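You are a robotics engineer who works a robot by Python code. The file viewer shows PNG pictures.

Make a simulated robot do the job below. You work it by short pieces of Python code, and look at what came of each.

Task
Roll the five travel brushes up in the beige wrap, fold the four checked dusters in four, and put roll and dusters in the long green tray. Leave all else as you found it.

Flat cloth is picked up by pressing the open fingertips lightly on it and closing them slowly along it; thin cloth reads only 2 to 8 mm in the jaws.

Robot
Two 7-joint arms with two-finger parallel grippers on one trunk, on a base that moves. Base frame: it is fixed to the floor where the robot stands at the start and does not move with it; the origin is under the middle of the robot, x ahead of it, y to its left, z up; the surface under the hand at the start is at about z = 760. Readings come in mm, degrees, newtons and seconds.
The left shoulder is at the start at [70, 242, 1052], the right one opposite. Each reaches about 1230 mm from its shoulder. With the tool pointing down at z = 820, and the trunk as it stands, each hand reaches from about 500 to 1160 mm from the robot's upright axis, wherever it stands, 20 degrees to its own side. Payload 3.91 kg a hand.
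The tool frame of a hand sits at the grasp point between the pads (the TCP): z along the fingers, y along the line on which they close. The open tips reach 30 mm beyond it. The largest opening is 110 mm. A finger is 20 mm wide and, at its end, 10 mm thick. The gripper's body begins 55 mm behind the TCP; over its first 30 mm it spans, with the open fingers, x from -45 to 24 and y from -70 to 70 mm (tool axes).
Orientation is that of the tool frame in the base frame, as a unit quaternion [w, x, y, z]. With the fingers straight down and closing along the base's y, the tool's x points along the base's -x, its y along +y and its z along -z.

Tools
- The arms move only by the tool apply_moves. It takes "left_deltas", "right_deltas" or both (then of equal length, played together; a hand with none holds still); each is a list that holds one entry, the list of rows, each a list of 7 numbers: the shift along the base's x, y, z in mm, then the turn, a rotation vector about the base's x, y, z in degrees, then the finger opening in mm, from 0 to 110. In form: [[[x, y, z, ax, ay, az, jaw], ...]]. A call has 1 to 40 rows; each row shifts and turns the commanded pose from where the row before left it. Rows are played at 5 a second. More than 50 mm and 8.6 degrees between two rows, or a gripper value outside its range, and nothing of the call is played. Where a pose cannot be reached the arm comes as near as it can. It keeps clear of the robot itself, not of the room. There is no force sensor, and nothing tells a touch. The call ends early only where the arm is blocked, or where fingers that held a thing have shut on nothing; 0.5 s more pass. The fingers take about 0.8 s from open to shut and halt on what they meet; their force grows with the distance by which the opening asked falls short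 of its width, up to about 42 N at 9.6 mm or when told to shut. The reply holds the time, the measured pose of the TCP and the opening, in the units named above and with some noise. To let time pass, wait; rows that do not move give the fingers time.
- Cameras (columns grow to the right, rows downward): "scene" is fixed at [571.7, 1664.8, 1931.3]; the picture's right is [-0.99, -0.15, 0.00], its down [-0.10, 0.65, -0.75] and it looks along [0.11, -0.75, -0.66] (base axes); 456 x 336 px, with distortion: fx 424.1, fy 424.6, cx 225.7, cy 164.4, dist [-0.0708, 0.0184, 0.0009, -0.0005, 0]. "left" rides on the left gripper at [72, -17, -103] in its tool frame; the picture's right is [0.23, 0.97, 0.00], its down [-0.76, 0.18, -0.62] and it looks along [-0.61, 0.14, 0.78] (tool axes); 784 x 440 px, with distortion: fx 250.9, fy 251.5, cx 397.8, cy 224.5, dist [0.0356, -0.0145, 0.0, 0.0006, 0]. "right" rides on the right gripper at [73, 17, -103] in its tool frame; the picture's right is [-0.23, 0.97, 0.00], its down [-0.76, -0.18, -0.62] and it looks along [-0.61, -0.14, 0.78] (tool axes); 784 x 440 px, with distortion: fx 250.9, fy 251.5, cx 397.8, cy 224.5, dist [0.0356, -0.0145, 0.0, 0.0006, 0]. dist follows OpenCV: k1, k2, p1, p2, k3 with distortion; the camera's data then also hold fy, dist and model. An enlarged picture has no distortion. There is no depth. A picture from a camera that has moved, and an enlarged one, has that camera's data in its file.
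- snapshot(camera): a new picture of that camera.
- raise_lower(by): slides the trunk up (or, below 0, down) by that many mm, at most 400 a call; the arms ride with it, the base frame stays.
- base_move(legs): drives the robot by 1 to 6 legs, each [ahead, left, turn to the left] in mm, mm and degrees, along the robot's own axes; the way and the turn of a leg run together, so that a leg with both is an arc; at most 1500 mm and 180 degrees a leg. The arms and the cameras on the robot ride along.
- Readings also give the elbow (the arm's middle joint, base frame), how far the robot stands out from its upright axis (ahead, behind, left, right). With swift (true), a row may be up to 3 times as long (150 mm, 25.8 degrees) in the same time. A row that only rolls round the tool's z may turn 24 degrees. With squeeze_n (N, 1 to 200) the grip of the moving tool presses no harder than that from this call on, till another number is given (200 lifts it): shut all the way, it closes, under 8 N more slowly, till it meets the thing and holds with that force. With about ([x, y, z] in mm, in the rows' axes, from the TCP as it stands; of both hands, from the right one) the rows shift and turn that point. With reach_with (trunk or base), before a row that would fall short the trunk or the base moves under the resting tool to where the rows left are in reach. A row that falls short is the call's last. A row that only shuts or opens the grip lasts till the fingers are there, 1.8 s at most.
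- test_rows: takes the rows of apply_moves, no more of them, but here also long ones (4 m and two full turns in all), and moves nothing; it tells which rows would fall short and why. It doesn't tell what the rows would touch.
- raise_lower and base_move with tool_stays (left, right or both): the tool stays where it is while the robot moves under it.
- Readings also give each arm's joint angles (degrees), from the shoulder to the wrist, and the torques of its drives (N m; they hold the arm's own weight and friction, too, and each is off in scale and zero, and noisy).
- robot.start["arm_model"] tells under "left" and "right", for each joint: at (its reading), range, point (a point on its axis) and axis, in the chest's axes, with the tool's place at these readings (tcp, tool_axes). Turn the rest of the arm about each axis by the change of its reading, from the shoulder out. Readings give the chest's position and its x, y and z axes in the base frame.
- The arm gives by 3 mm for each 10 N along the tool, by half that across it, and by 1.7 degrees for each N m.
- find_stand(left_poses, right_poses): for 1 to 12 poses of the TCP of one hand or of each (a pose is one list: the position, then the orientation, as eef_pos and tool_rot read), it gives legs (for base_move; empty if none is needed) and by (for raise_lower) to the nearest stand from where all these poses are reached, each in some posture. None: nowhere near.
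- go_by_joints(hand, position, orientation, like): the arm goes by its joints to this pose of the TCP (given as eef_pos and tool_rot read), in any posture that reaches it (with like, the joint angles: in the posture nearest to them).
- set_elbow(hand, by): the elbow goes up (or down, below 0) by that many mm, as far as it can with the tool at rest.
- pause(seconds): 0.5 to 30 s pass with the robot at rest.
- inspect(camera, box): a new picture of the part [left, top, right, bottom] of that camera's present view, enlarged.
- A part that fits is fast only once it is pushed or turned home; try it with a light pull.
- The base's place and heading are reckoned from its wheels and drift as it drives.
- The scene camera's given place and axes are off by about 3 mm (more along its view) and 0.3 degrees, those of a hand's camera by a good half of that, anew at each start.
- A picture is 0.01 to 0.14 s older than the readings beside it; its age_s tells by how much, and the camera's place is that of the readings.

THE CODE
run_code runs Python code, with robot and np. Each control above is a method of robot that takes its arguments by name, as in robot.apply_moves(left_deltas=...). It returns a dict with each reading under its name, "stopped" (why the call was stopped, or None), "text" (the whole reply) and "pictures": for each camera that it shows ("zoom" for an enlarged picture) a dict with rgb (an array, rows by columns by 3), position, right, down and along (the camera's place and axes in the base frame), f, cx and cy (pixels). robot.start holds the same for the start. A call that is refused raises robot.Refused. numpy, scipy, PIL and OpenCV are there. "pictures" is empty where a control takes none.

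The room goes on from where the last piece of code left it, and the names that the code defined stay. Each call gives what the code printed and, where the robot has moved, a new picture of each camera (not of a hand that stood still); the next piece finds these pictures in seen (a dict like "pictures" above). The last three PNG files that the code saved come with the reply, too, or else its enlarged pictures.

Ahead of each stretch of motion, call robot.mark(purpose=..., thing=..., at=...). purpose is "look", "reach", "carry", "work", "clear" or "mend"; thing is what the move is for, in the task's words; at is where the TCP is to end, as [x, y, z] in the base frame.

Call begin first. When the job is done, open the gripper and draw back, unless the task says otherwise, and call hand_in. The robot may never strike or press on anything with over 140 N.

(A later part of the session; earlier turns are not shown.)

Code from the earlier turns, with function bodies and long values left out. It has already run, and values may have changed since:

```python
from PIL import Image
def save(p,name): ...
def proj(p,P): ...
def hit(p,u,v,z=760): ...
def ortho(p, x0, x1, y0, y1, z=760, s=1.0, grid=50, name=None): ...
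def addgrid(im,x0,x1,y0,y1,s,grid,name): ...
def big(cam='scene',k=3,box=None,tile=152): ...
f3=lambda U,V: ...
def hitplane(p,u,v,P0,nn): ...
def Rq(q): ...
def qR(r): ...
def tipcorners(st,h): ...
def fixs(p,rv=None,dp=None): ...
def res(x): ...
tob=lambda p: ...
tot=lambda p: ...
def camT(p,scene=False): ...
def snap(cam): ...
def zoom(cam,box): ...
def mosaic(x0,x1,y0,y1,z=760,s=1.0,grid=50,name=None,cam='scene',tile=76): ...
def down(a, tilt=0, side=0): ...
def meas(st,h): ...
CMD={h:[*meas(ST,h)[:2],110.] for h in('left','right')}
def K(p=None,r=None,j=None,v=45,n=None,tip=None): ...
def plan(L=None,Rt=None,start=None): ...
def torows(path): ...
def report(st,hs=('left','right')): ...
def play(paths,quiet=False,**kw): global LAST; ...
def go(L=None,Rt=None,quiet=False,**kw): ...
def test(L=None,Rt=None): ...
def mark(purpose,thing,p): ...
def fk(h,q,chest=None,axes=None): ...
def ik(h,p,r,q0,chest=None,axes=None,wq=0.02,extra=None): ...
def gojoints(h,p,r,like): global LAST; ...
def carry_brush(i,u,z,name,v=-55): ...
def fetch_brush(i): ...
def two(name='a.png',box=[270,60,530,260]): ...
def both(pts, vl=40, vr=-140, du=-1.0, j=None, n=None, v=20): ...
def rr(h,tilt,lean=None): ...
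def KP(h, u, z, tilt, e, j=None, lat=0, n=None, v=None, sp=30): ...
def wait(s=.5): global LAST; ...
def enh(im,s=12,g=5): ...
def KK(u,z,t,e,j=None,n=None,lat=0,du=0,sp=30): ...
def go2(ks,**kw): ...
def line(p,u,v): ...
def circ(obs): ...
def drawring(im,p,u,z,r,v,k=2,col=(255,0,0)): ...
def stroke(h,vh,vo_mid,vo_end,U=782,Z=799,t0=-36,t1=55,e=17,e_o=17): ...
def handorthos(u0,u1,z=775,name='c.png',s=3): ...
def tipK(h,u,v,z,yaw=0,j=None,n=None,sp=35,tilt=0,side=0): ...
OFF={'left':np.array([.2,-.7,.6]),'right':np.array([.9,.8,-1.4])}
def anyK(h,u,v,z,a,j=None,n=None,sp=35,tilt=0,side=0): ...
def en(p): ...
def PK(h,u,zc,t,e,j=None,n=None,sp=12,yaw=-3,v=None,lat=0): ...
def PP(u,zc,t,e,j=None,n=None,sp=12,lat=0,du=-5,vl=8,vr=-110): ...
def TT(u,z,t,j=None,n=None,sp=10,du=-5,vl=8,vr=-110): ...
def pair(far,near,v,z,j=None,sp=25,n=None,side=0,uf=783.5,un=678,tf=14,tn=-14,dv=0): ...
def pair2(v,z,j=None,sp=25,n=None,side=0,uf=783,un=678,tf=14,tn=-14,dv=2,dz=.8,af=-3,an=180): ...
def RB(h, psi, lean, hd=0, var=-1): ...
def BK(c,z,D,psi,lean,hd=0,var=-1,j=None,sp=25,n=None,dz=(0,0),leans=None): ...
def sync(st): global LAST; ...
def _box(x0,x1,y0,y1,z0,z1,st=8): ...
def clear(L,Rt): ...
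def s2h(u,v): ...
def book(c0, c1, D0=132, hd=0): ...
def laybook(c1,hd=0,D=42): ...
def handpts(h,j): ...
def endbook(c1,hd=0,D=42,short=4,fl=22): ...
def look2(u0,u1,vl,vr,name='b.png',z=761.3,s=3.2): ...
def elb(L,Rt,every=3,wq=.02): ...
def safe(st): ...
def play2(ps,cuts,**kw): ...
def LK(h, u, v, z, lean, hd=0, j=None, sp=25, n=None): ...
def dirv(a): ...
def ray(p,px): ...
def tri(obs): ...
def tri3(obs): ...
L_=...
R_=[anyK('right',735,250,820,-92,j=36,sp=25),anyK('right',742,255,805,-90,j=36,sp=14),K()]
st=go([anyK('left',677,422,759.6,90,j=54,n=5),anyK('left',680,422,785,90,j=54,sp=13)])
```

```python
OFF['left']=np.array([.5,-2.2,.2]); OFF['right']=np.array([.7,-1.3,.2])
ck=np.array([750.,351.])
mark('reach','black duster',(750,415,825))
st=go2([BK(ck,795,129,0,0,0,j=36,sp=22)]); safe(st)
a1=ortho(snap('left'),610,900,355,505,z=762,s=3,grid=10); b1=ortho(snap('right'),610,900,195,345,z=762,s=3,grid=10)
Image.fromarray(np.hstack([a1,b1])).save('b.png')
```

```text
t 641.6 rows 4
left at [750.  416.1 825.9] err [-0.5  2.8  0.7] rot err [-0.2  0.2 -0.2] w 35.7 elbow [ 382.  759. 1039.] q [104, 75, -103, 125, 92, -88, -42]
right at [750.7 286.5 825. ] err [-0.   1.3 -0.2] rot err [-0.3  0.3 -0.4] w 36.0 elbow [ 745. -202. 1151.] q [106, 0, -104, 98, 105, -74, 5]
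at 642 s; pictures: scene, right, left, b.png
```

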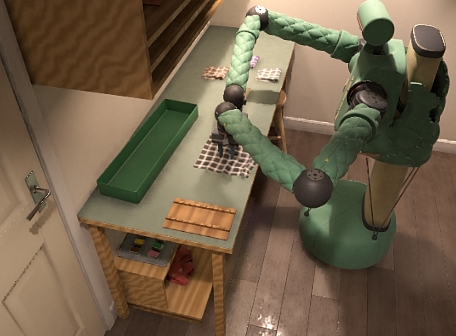

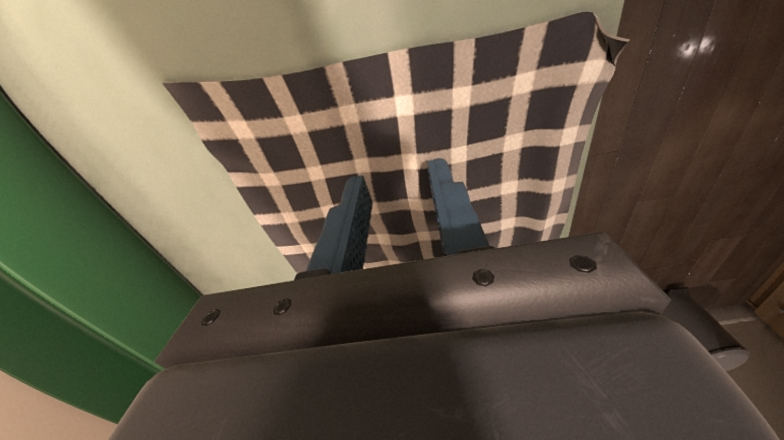

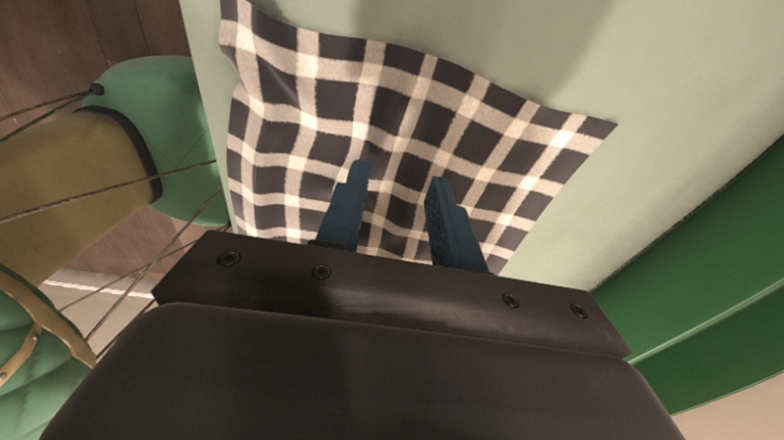

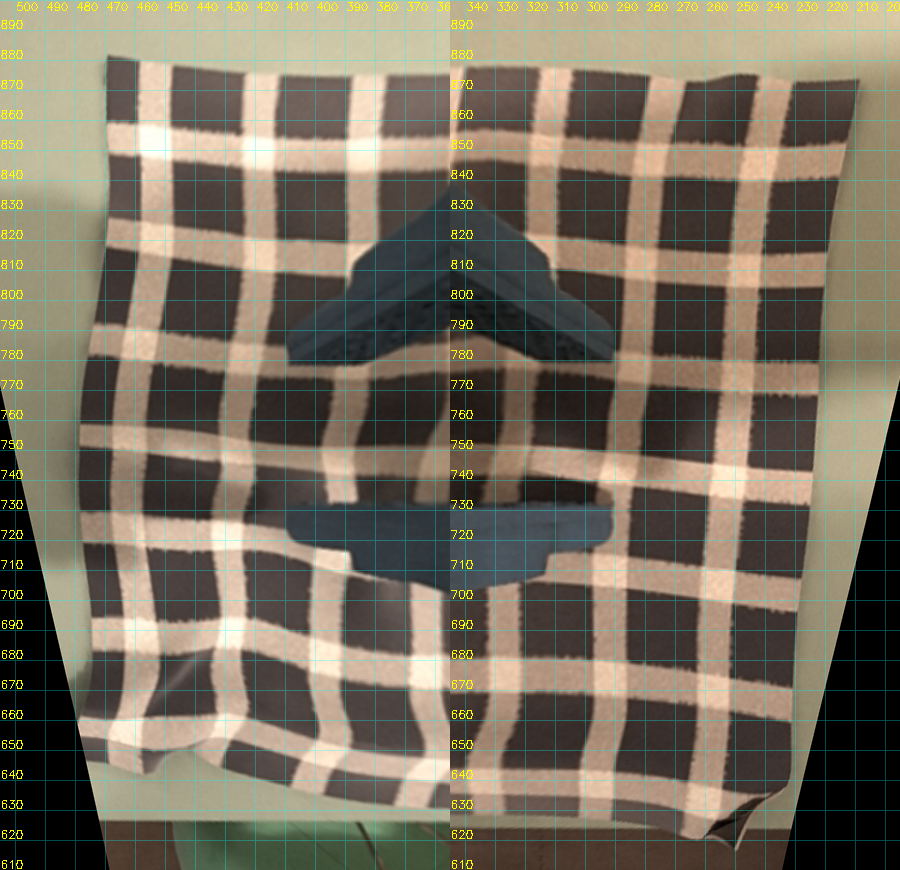

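```python
zs=zoom('scene',(88,92,208,208))
Image.fromarray(zs['rgb']).resize((1368,1002),Image.LANCZOS).save('e.png')
a1=ortho(zs,930,1230,70,760,z=828,s=1.9,grid=20); a2=ortho(zs,930,1230,70,760,z=763,s=1.9,grid=20)
Image.fromarray(np.vstack([a1,a2])).save('c.png')
b1=ortho(snap('left'),930,1230,70,760,z=828,s=1.9,grid=20); b2=ortho(snap('right'),930,1230,70,760,z=828,s=1.9,grid=20)
Image.fromarray(np.vstack([b1,b2])).save('d.png')
```

```text
at 642 s; pictures: e.png, c.png, d.png
```

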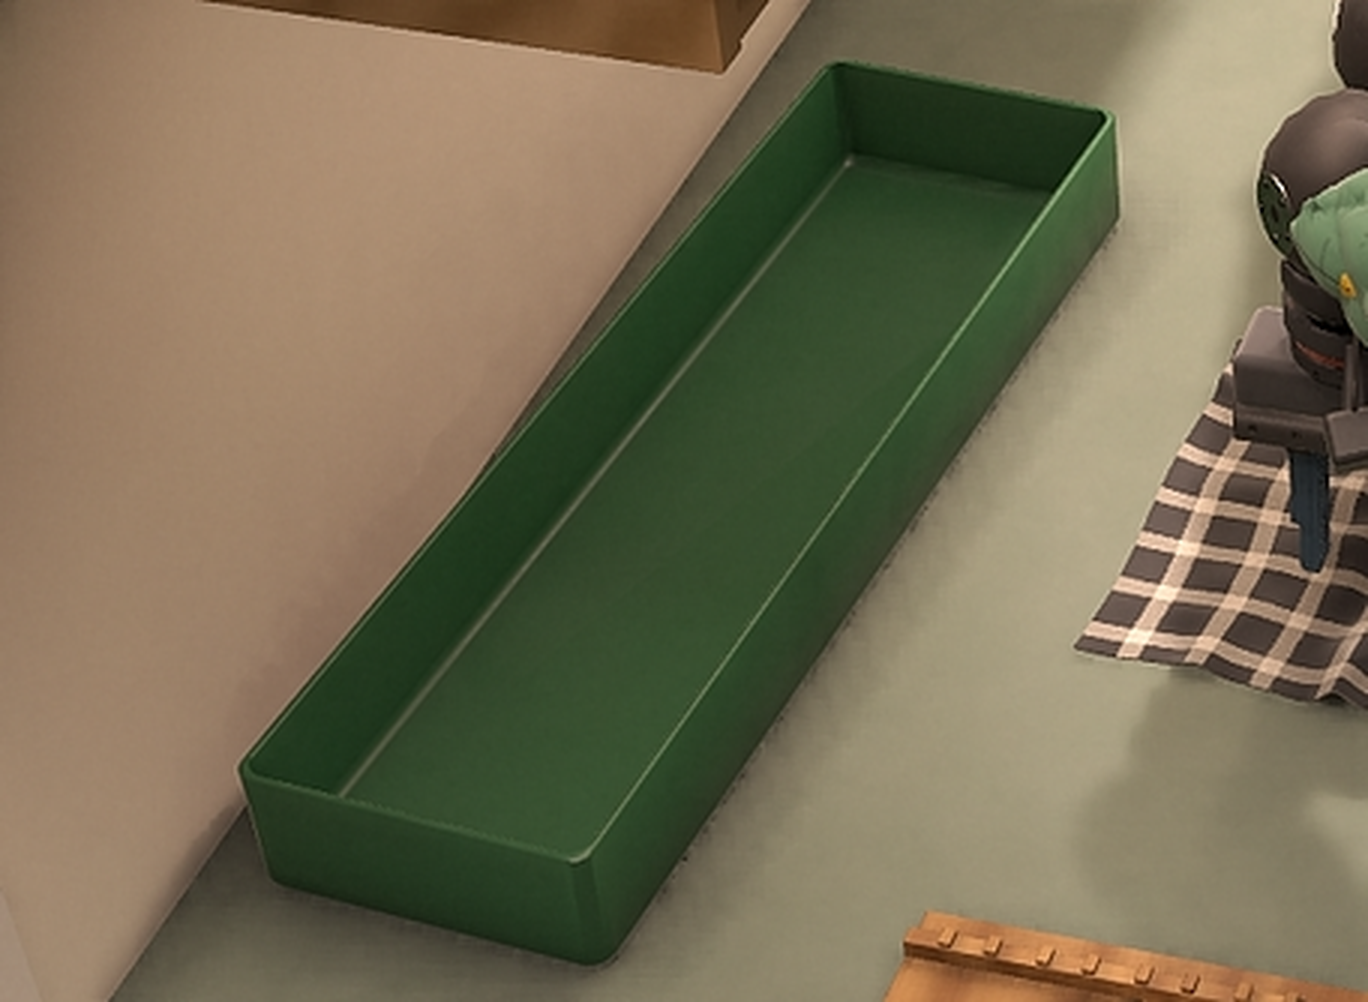

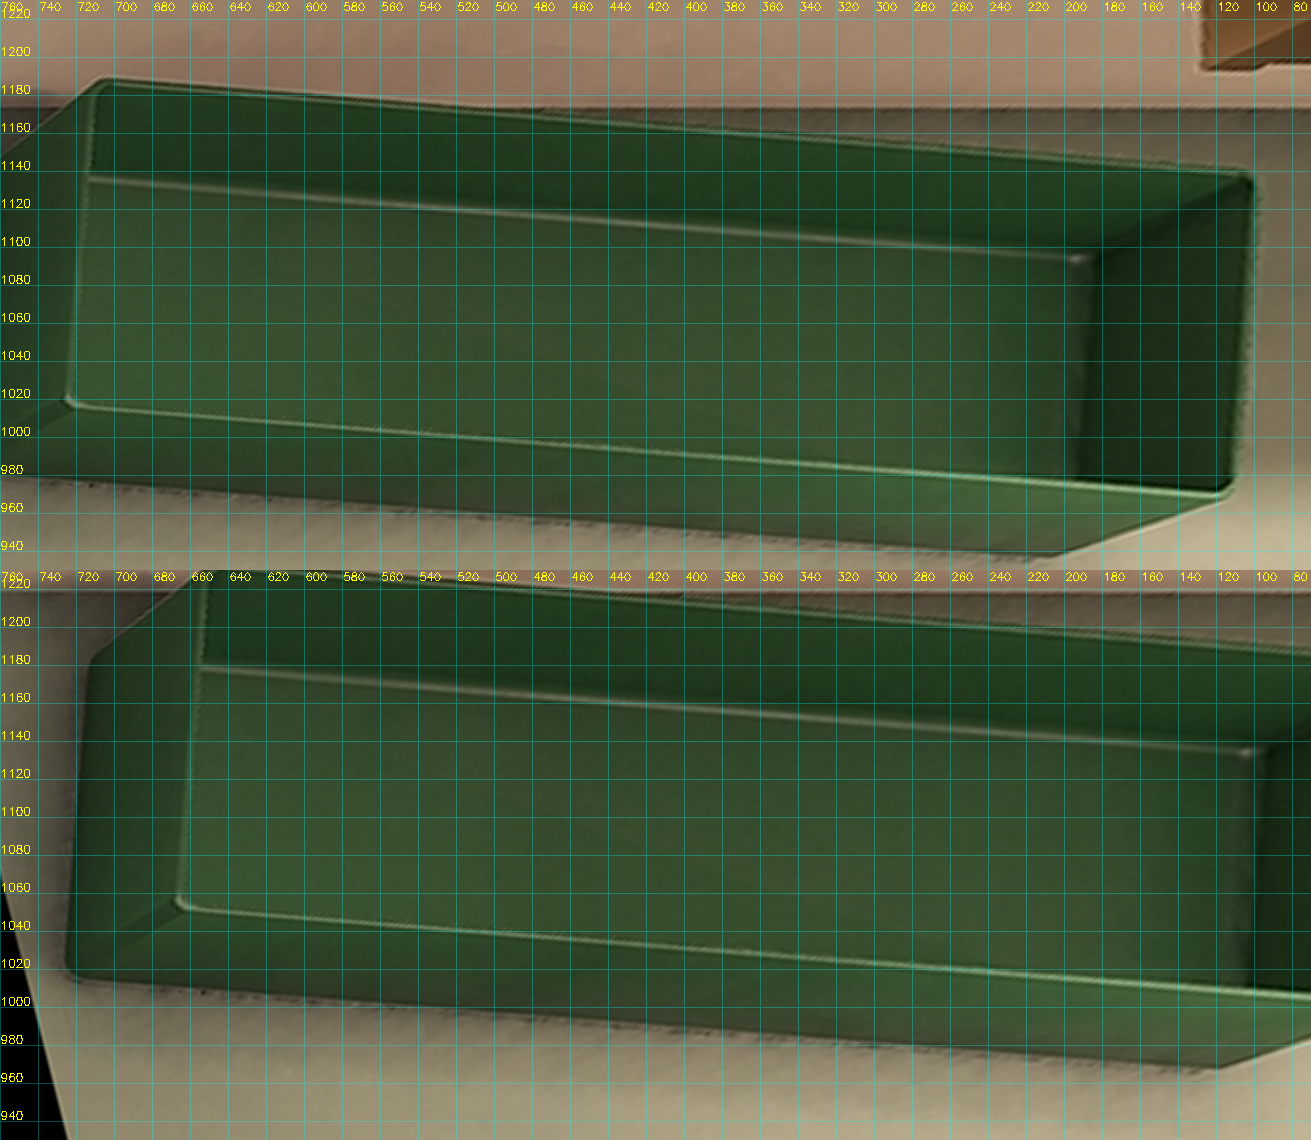

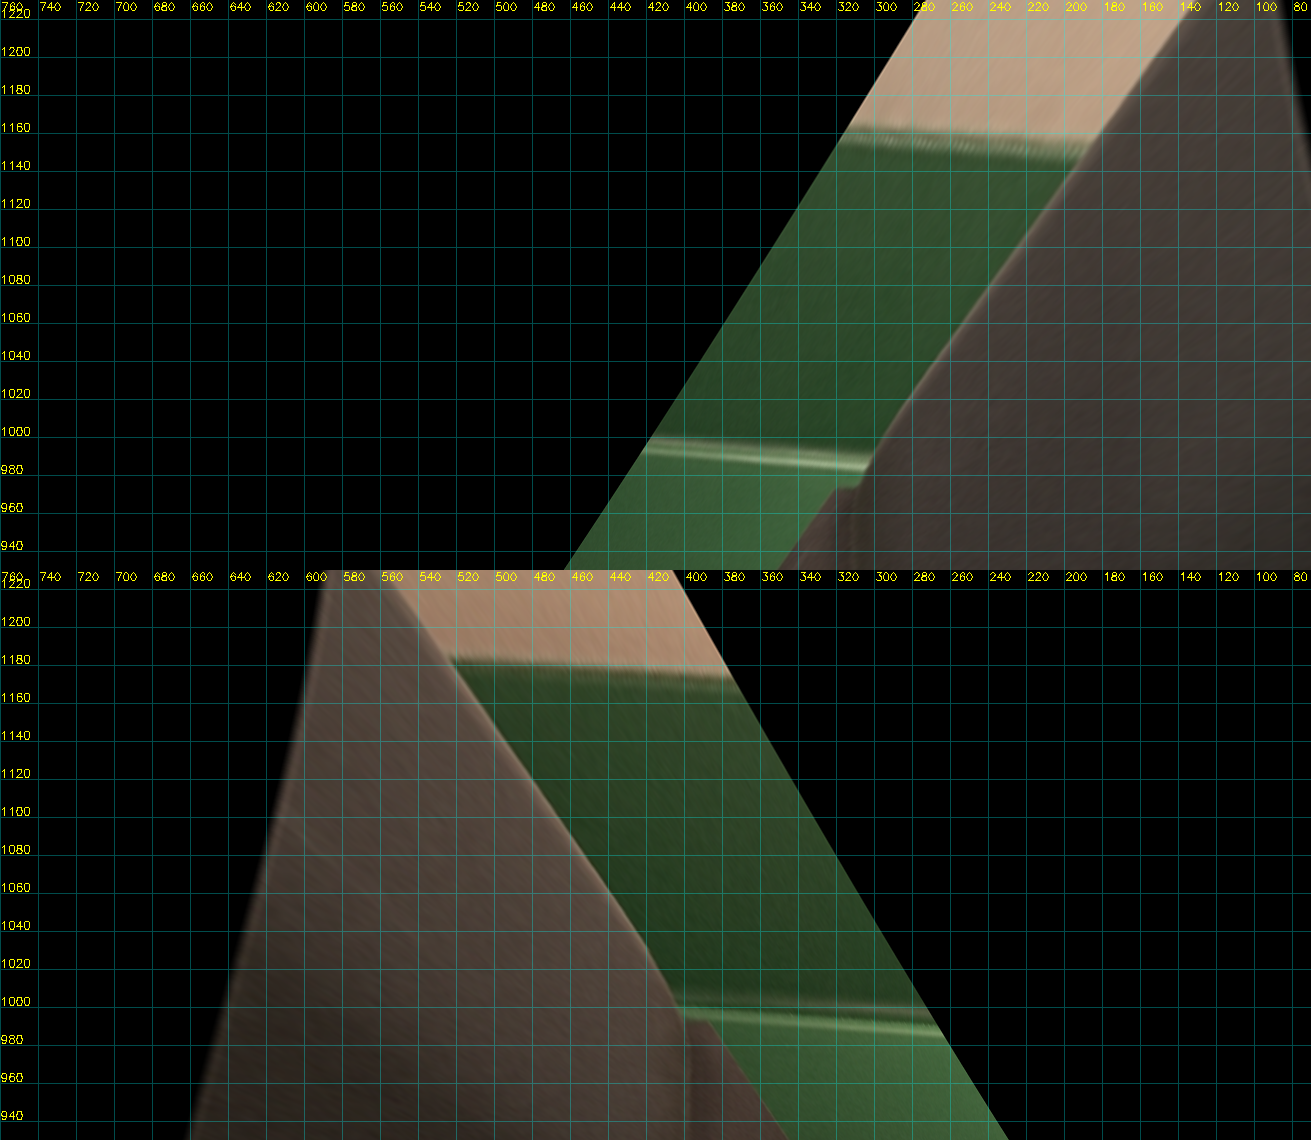

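```python
ck=np.array([749.3,355.5])
mark('reach','black duster',(752,418,789))
st=go2([BK(ck,759.2,125,0,0,-2.5,j=36,sp=13)]); safe(st)
mark('work','black duster',(752,418,789))
for h in CMD: CMD[h][2]=34
st=go([K(j=1,n=8)],[K(j=1,n=8)])
c1=np.array([810.,215.]); hd=0
ks=book(ck,c1,127,hd)+laybook(c1,hd); A_,B_,kk=endbook(c1,hd)
L_=[k[0] for k in ks]+A_; R_=[k[1] for k in ks]+B_
test(L_,R_); elb(L_,R_,every=6)
```

```text
t 642.5 rows 3
left at [751.4 418.1 791.3] err [-1.1  2.3  1.9] rot err [-0.3 -0.   0. ] w 35.7 elbow [ 383.  759. 1034.] q [103, 75, -107, 124, 90, -84, -44]
right at [746.8 292.8 791.4] err [-0.5  1.   2. ] rot err [ 0.  -0.  -0.1] w 36.0 elbow [ 748. -189. 1137.] q [105, -1, -107, 98, 103, -71, 8]
t 658.1 rows 8
left at [751.6 418.1 791.6] err [-0.9  2.3  2.2] rot err [ 0.  -0.2  0. ] w 5.1 elbow [ 384.  759. 1034.] q [103, 75, -107, 124, 90, -85, -44]
right at [747.1 293.1 791.4] err [-0.1  1.4  2. ] rot err [ 0.  -0.  -0.2] w 2.0 elbow [ 748. -189. 1136.] q [105, -1, -106, 98, 103, -72, 8]
43 every row is in reach
left 0 [753. 416. 789.] elbow [ 390.  757. 1033.] wrist [753. 416. 979.] [102, 75, -107, 123, 90, -84, -45] 0.0
left 6 [773. 348. 891.] elbow [ 417.  745. 1064.] wrist [ 728.  353. 1076.] [108, 71, -101, 128, 88, -82, -39] 0.0
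left 12 [797. 282. 915.] elbow [ 413.  747. 1052.] wrist [ 722.  354. 1074.] [105, 72, -98, 129, 89, -60, -74] 0.0
left 18 [809. 269. 912.] elbow [ 437.  739. 1029.] wrist [ 800.  395. 1054.] [96, 69, -92, 118, 122, -61, -135] 0.0
left 24 [810. 329. 867.] elbow [ 401.  754. 1007.] wrist [810. 466. 998.] [91, 74, -92, 114, 129, -62, -151] 0.0
left 30 [810. 402. 795.] elbow [364. 765. 987.] wrist [810. 552. 912.] [84, 78, -93, 108, 137, -62, -168] 0.0
left 36 [810. 463. 832.] elbow [341. 771. 999.] wrist [810. 601. 962.] [88, 80, -92, 105, 133, -70, -166] 0.0
left 42 [810. 594. 875.] elbow [ 318.  776. 1012.] wrist [ 810.  689. 1039.] [93, 83, -90, 98, 120, -86, -166] 0.0
left 43 [810. 603. 877.] elbow [ 318.  776. 1012.] wrist [ 810.  692. 1044.] [94, 83, -90, 97, 118, -87, -166] 0.0
right 0 [747. 292. 789.] elbow [ 749. -186. 1128.] wrist [747. 292. 979.] [104, -2, -107, 97, 103, -72, 7] 0.0
right 6 [773. 221. 891.] elbow [ 724. -266. 1214.] wrist [ 729.  215. 1076.] [114, 7, -105, 106, 96, -72, 2] 0.0
right 12 [797. 148. 915.] elbow [ 701. -407. 1204.] wrist [ 722.   76. 1074.] [114, 22, -106, 119, 76, -54, -27] 0.0
right 18 [809. 158. 912.] elbow [ 712. -460. 1100.] wrist [ 801.   31. 1054.] [102, 28, -98, 113, 101, -42, -93] 0.0
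right 24 [811. 249. 885.] elbow [ 746. -351. 1107.] wrist [ 811.  141. 1041.] [102, 16, -99, 104, 102, -47, -94] 0.0
right 30 [811. 325. 852.] elbow [ 755. -246. 1116.] wrist [ 811.  243. 1024.] [102, 5, -102, 95, 103, -53, -93] 0.0
right 36 [811. 334. 849.] elbow [ 752. -215. 1128.] wrist [ 811.  272. 1028.] [104, 2, -103, 91, 105, -58, -93] 0.0
right 42 [811. 388. 806.] elbow [ 706.  -26. 1130.] wrist [811. 442. 988.] [106, -19, -112, 69, 113, -88, -98] 0.0
right 43 [811. 392. 801.] elbow [ 696.   -2. 1124.] wrist [811. 463. 977.] [106, -22, -113, 65, 113, -93, -99] 0.0
at 658 s; pictures: scene, right, left
```

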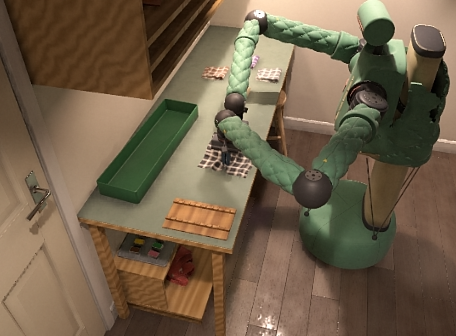

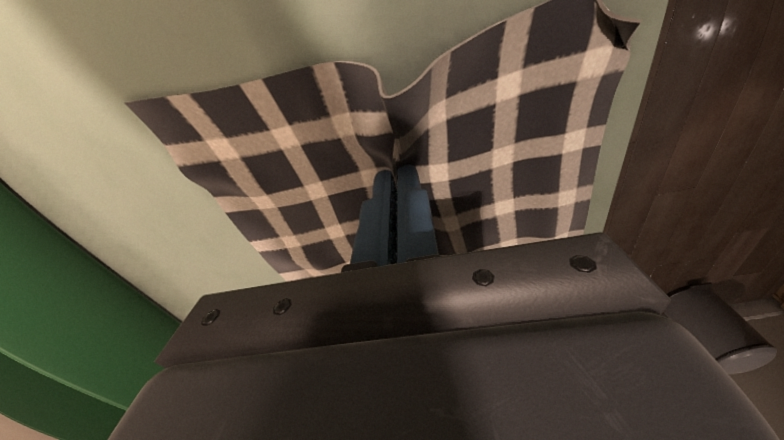

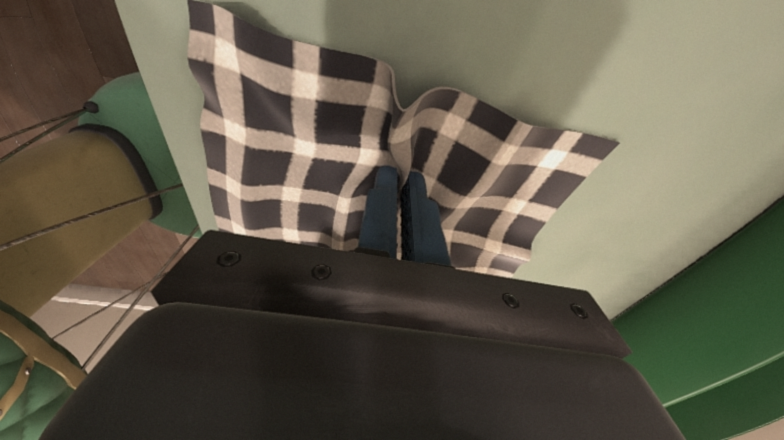

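```python
Image.fromarray(zoom('left',(320,50,500,270))['rgb']).resize((1176,664),Image.LANCZOS).save('c.png')
Image.fromarray(zoom('right',(300,40,480,260))['rgb']).resize((1176,664),Image.LANCZOS).save('d.png')
Image.fromarray(zoom('scene',(192,135,262,185))['rgb']).resize((912,668),Image.LANCZOS).save('e.png')
```

```text
at 658 s; pictures: c.png, d.png, e.png
```

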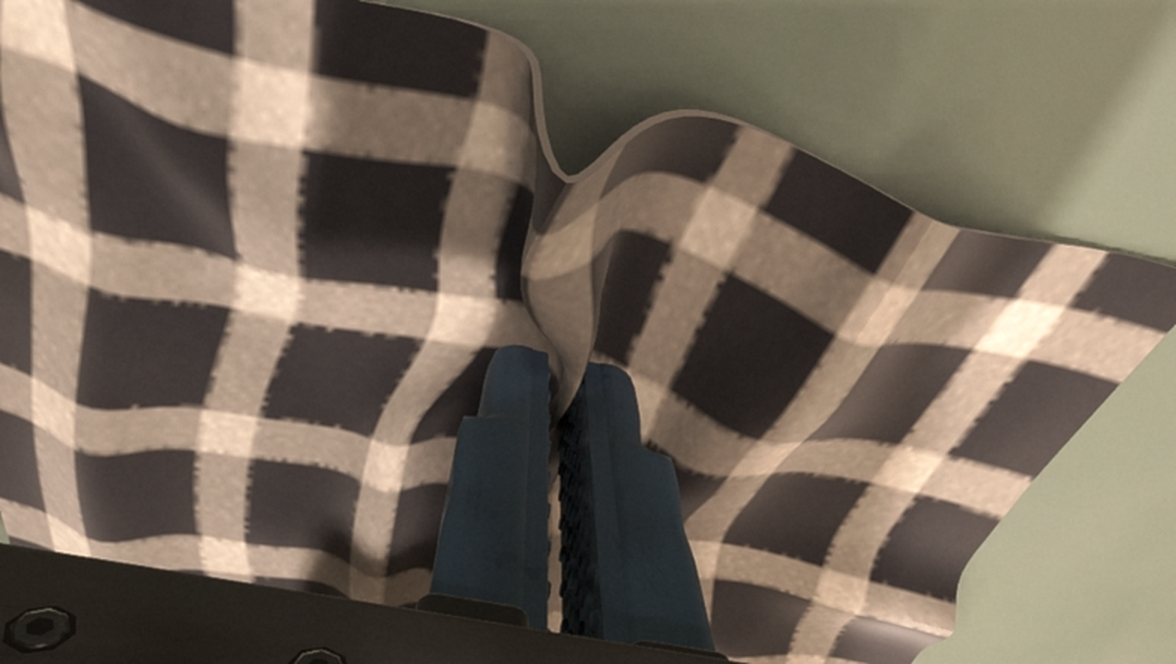

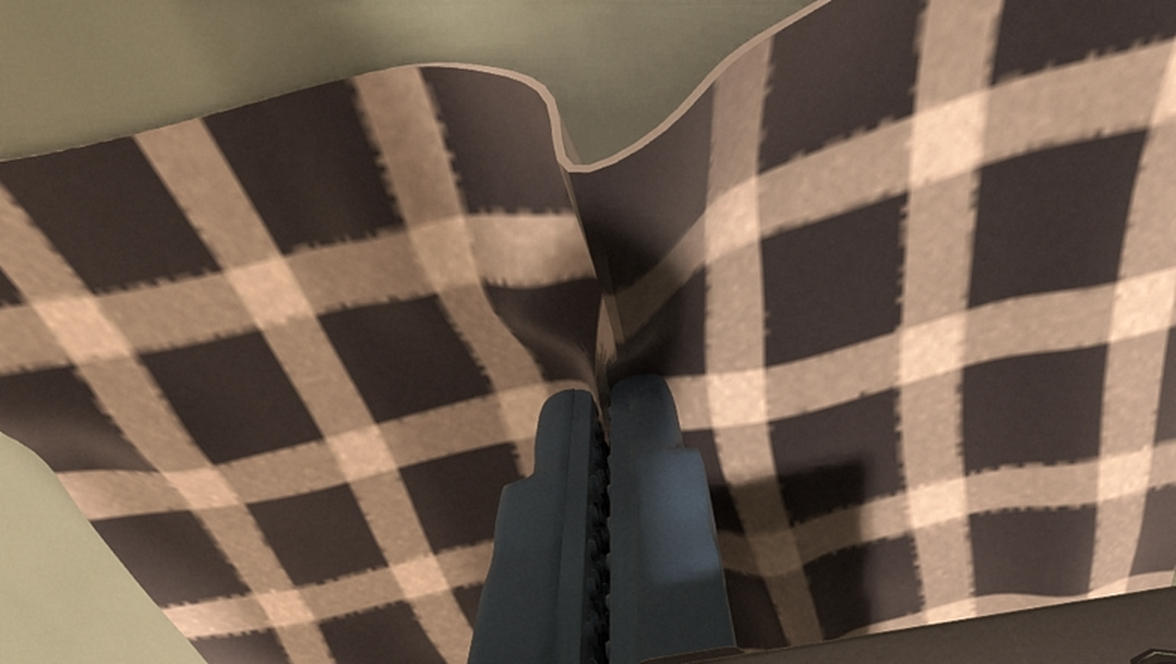

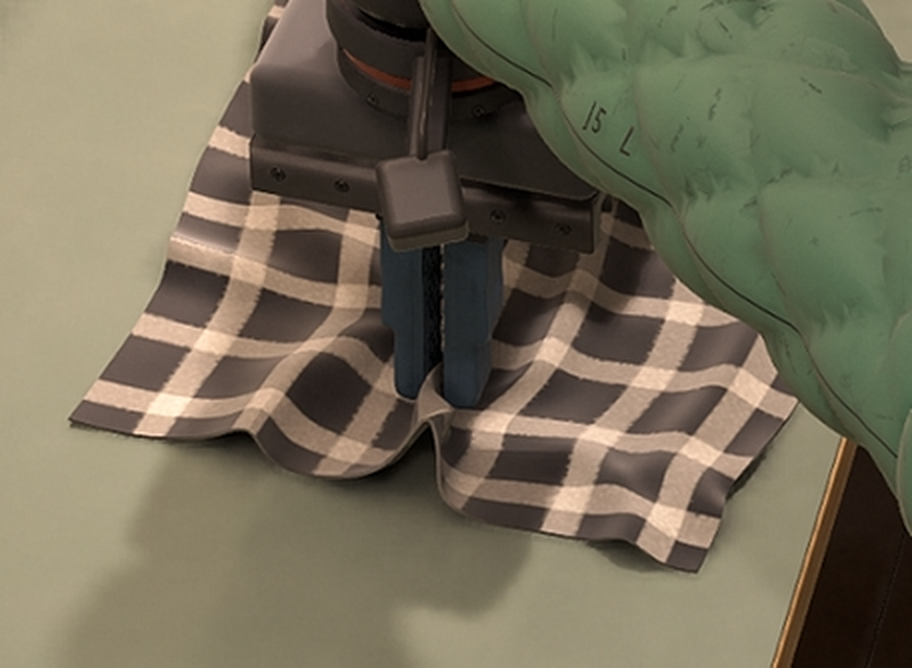

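```python
c1=np.array([815.,195.]); hd=0
ks=book(ck,c1,127,hd)
mark('work','black duster',(815,236,912))
st=go2(ks); safe(st)
Image.fromarray(zoom('right',(250,0,560,230))['rgb']).save('c.png')
Image.fromarray(zoom('left',(230,0,540,230))['rgb']).save('d.png')
```

```text
t 662.6 rows 20
left at [814.8 236.3 911.3] err [-0.7  2.5  0.8] rot err [-0.2  0.   0.1] w 2.0 elbow [ 463.  727. 1034.] q [97, 66, -92, 118, 123, -60, -136]
right at [815.1 153.8 910.7] err [-0.6  1.2  0.2] rot err [-0.2 -0.2 -0.3] w 2.0 elbow [ 709. -464. 1108.] q [103, 29, -98, 113, 105, -42, -100]
at 663 s; pictures: scene, right, left, c.png, d.png
```

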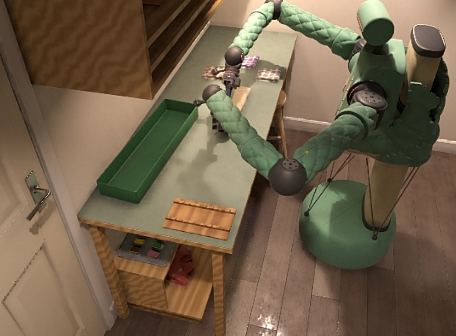

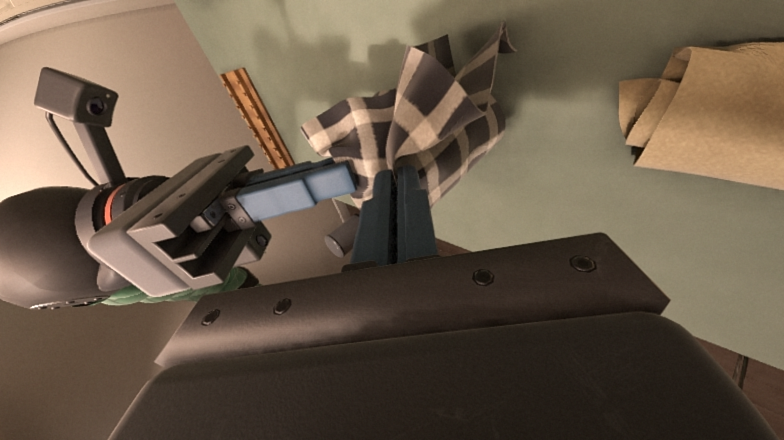

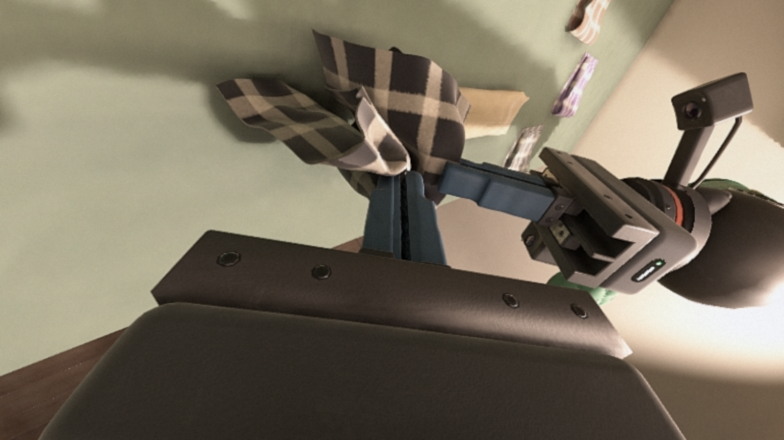

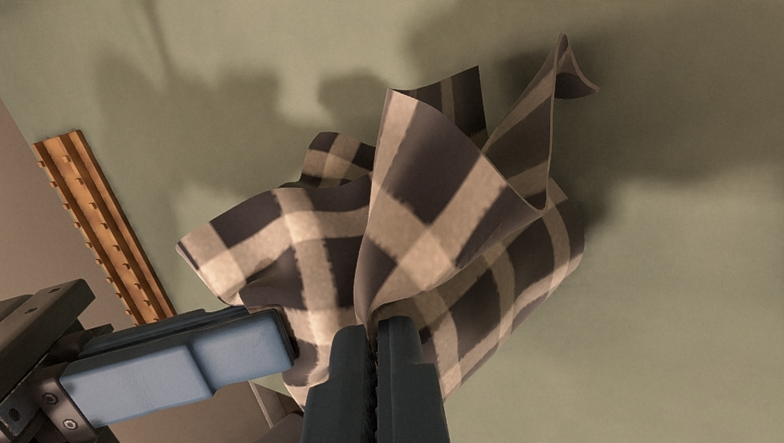

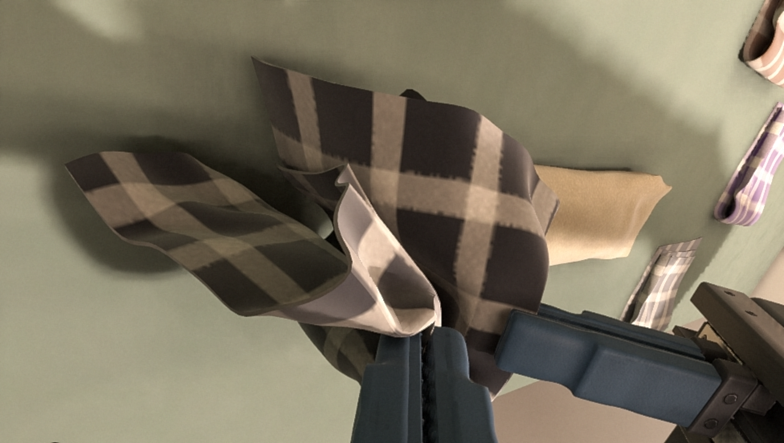

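```python
zs=zoom('scene',(195,100,255,145)); Image.fromarray(zs['rgb']).resize((912,668),Image.LANCZOS).save('e.png')
zr=zoom('right',(250,0,560,230)); zl=zoom('left',(230,0,540,230))
for nm,a,b in [('L4corner',(322,133),(66,163)),('inner',(478,67),(252,58)),('leftcrease',(177,245),(348,166))]:
    P=tri3([(zr,a),(zl,b)]); print(nm,P.round(),proj(zr,P).round(),proj(zl,P).round())
```

```text
L4corner [851. 280. 800.] [323. 161.] [ 59. 114.]
inner [870. 208. 769.] [478.  72.] [252.  53.]
leftcrease [858. 254. 896.] [171. 218.] [352. 217.]
at 664 s; pictures: e.png
```

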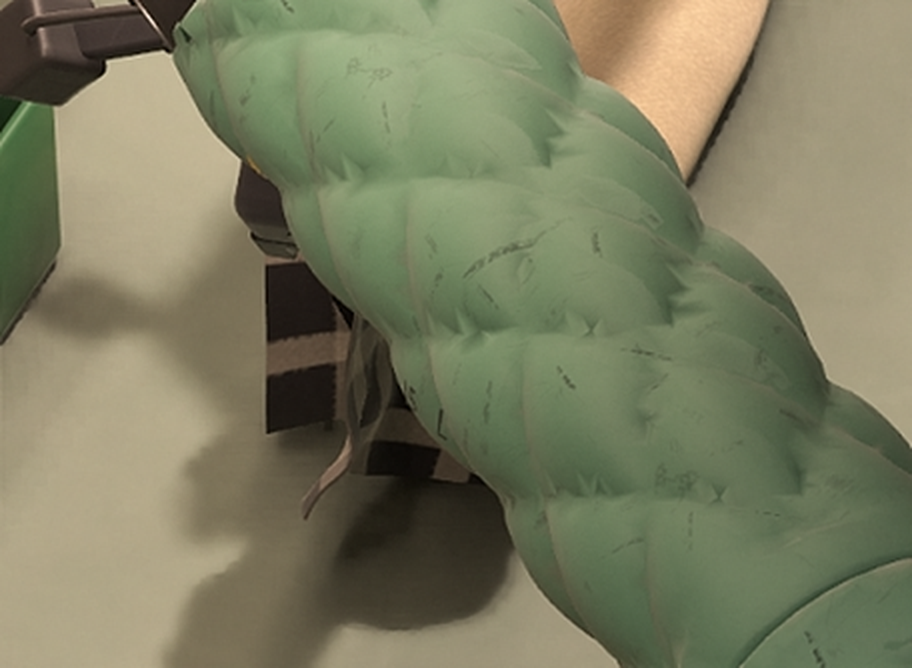

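```python
ks=[BK((805,196),876,42,90,0,0,leans=(42,42),sp=10),BK((762,212),870,42,90,0,0,dz=(0,2),leans=(43,41),sp=14)]
test([k[0] for k in ks],[k[1] for k in ks])
mark('work','black duster',(762,253,892))
st=go2(ks); safe(st)
Image.fromarray(zoom('right',(250,0,560,230))['rgb']).save('c.png')
Image.fromarray(zoom('left',(230,0,540,230))['rgb']).save('d.png')
zs=zoom('scene',(195,105,255,150)); Image.fromarray(zs['rgb']).save('e.png')
```

```text
5 every row is in reach
t 665.2 rows 5
left at [761.6 253.3 893.1] err [-0.9  2.   1. ] rot err [-0.4 -0.1 -0. ] w 2.0 elbow [ 414.  748. 1022.] q [95, 72, -91, 124, 122, -59, -137]
right at [762.5 170.5 895.1] err [-0.2  0.5  0.3] rot err [-0.   0.3 -0.1] w 2.0 elbow [ 713. -450. 1120.] q [104, 27, -101, 118, 100, -39, -91]
at 666 s; pictures: scene, right, left, c.png, d.png, e.png
```

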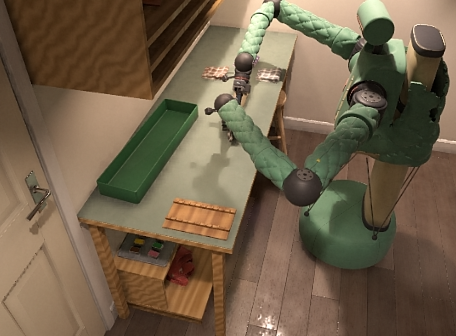

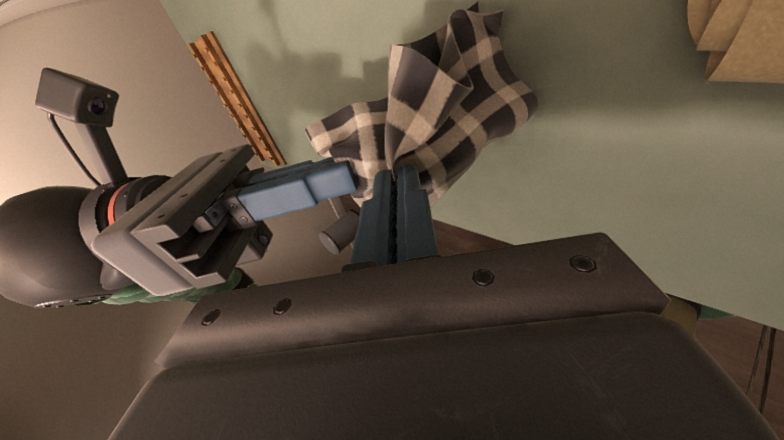

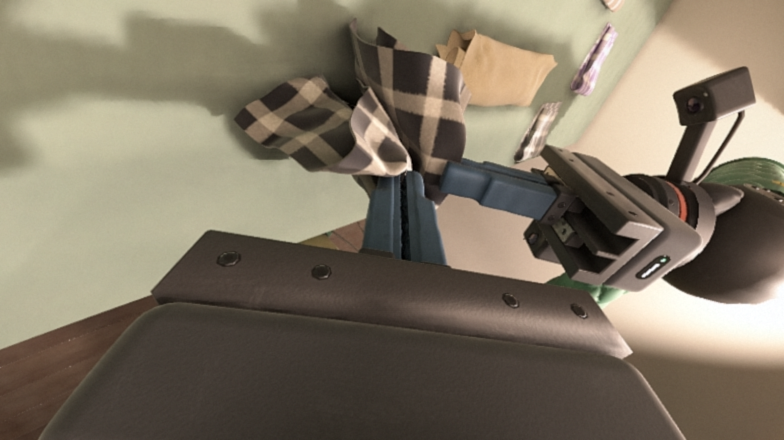

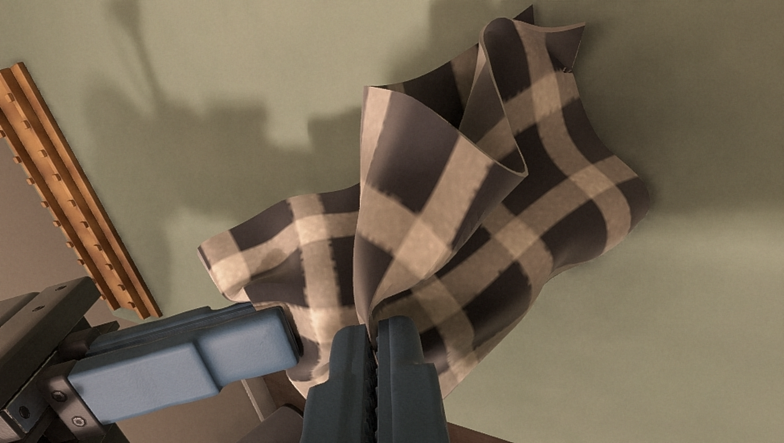

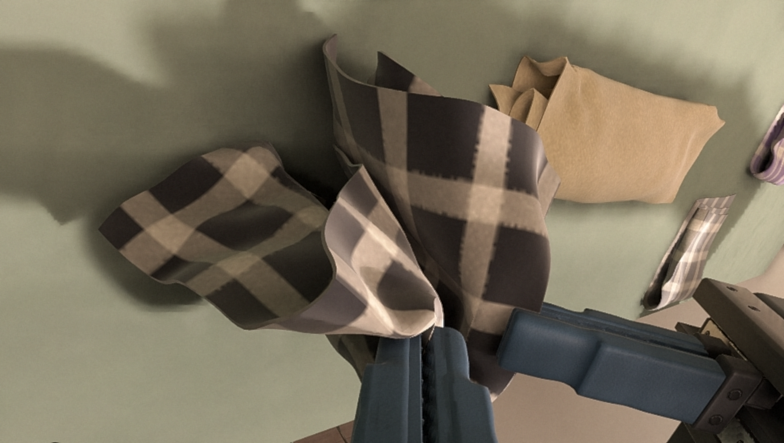

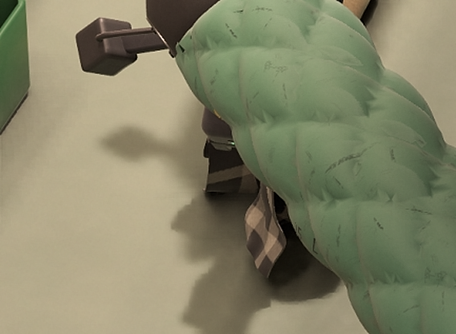

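```python
def BK2(c,z,psis,leans,dz=(0,0),sp=14,D=42,hd=0):
    return [BK(c,z,D,psis[0],0,hd,dz=dz,leans=leans,sp=sp)[0],BK(c,z,D,psis[1],0,hd,dz=dz,leans=leans,sp=sp)[1]]
ks=[BK2((760,214),869,(112,86),(38,41),dz=(0,3),D=46),BK2((728,246),846,(112,86),(40,37),dz=(0,16),D=46)]
L_,R_=[k[0] for k in ks],[k[1] for k in ks]; test(L_,R_); clear(L_,R_)
```

```text
7 every row is in reach
gap [26, 25, 26, 26, 27, 28, 29, 30]
low [863, 863, 863, 863, 860, 853, 845, 839]
at 666 s; pictures: scene
```

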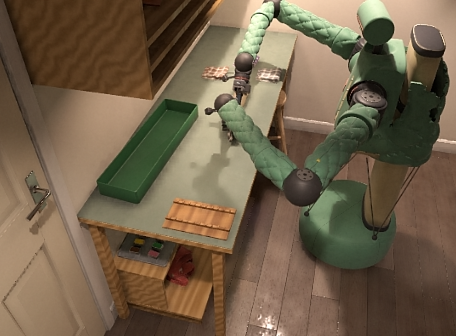

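```python
mark('work','black duster',(735,288,869))
st=go(L_,R_); safe(st)
Image.fromarray(zoom('right',(250,0,560,230))['rgb']).save('c.png')
Image.fromarray(zoom('left',(230,0,540,230))['rgb']).save('d.png')
zs=zoom('scene',(200,115,260,160)); Image.fromarray(zs['rgb']).save('e.png')
```

```text
t 667.3 rows 7
left at [735.1 286.9 870.5] err [-0.7  2.3  1.3] rot err [-0.1  0.1 -0.1] w 2.0 elbow [ 416.  749. 1014.] q [92, 72, -91, 122, 128, -74, -158]
right at [727.  204.5 885.8] err [-0.5  0.8 -0.4] rot err [-0.  -0.1 -0.3] w 2.0 elbow [ 721. -401. 1156.] q [108, 22, -104, 120, 91, -40, -75]
at 667 s; pictures: scene, right, left, c.png, d.png, e.png
```

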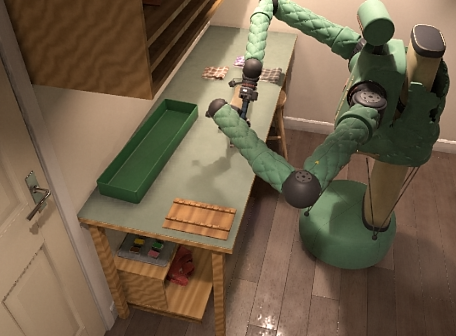

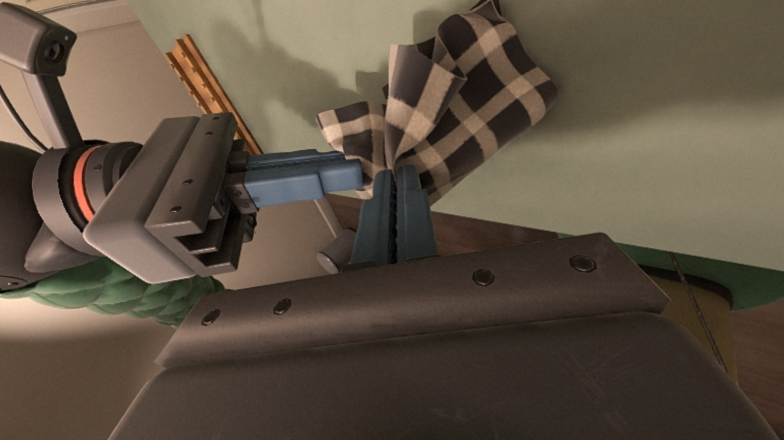

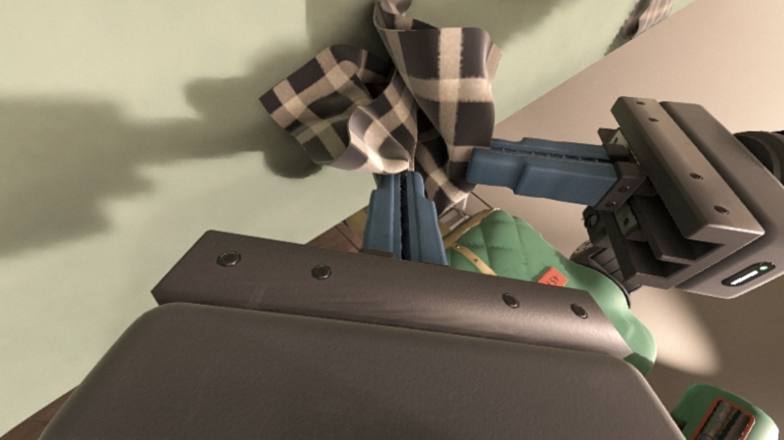

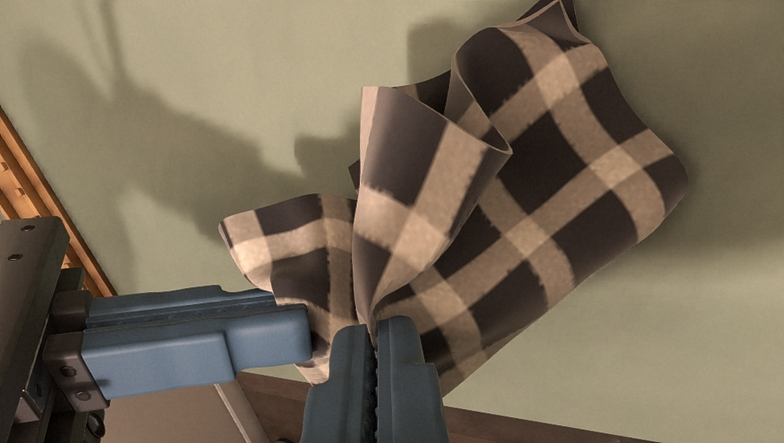

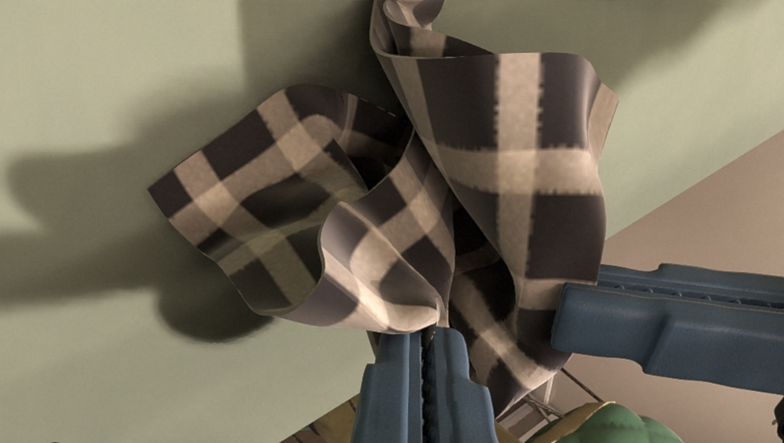

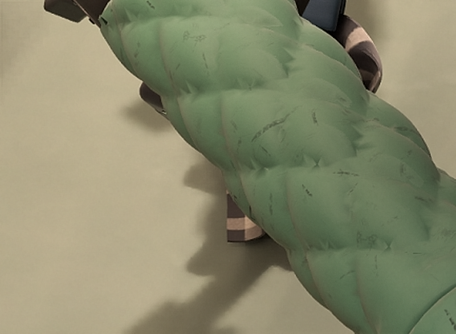

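```python
ks=[BK2((742,285),843,(100,90),(42,35),dz=(0,18),D=44,sp=16),BK2((762,330),826,(90,90),(45,32),dz=(0,26),sp=18)]
L_,R_=[k[0] for k in ks],[k[1] for k in ks]; test(L_,R_); clear(L_,R_)
mark('work','black duster',(762,372,848))
st=go(L_,R_); safe(st)
Image.fromarray(zoom('right',(290,0,640,230))['rgb']).save('c.png')
Image.fromarray(zoom('left',(270,0,580,260))['rgb']).save('d.png')
```

```text
6 every row is in reach
gap [30, 30, 30, 30, 31, 33, 35]
low [839, 839, 838, 836, 831, 824, 819]
t 669.1 rows 6
left at [761.6 372.5 848. ] err [-0.9  2.5  0.6] rot err [ 0.  -0.2  0.1] w 2.0 elbow [ 333.  774. 1006.] q [91, 81, -92, 119, 128, -63, -153]
right at [763.1 292.6 877.5] err [ 0.4  0.8 -0.1] rot err [ 0.1  0.1 -0.2] w 2.0 elbow [ 745. -303. 1147.] q [106, 11, -102, 106, 100, -45, -85]
at 669 s; pictures: scene, right, left, c.png, d.png
```

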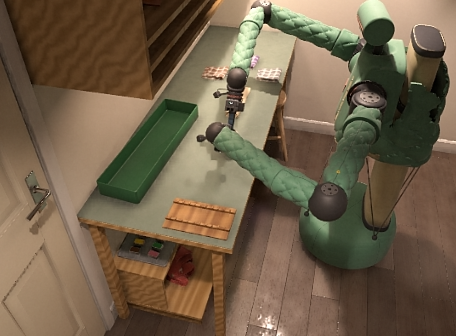

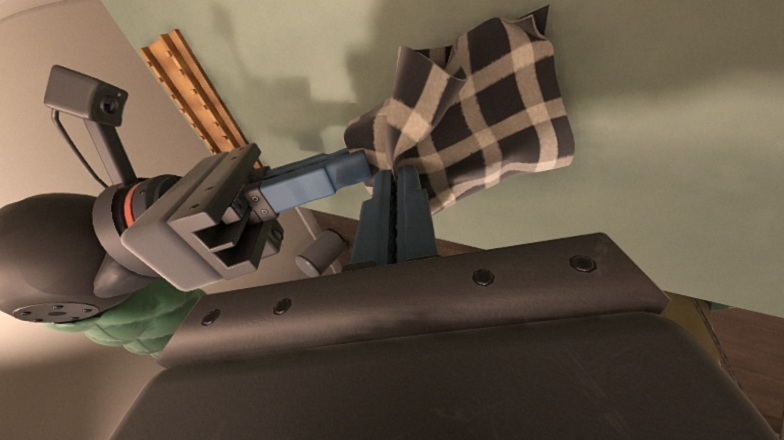

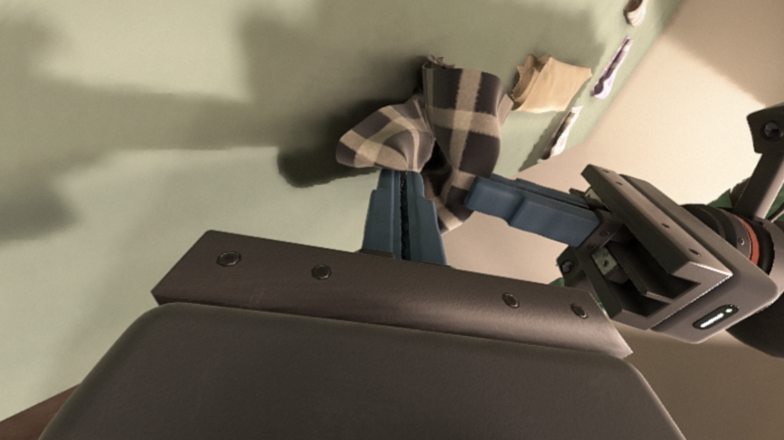

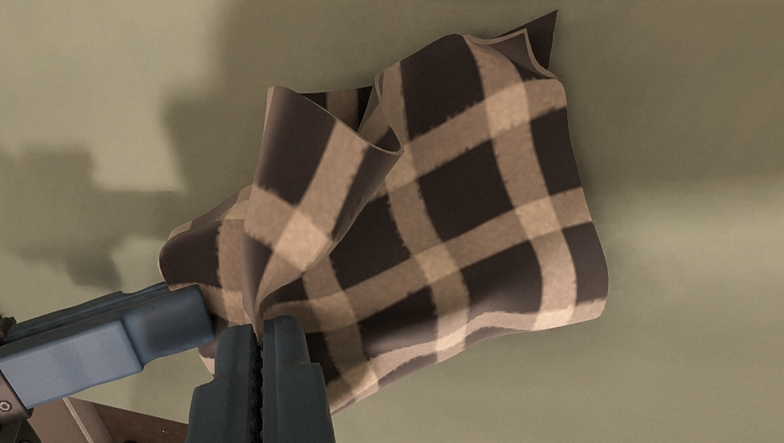

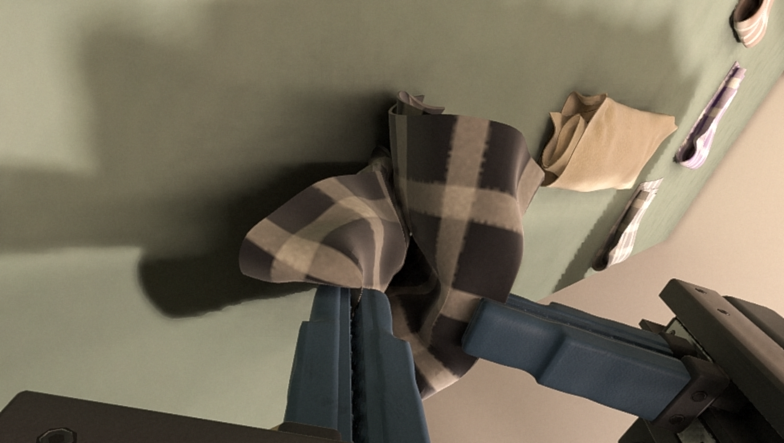

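```python
zl=zoom('left',(320,40,510,200)); Image.fromarray(zl['rgb']).resize((1568,886),Image.LANCZOS).save('c.png')
zr=zoom('right',(330,0,590,200)); Image.fromarray(zr['rgb']).resize((1568,886),Image.LANCZOS).save('d.png')
zs=zoom('scene',(205,115,265,165)); Image.fromarray(zs['rgb']).save('e.png')
print(zl['position'],zr['position'])
```

```text
[834.13513113 457.63002854 909.3       ] [835.97480106 222.45946147 956.2       ]
at 669 s; pictures: c.png, d.png, e.png
```

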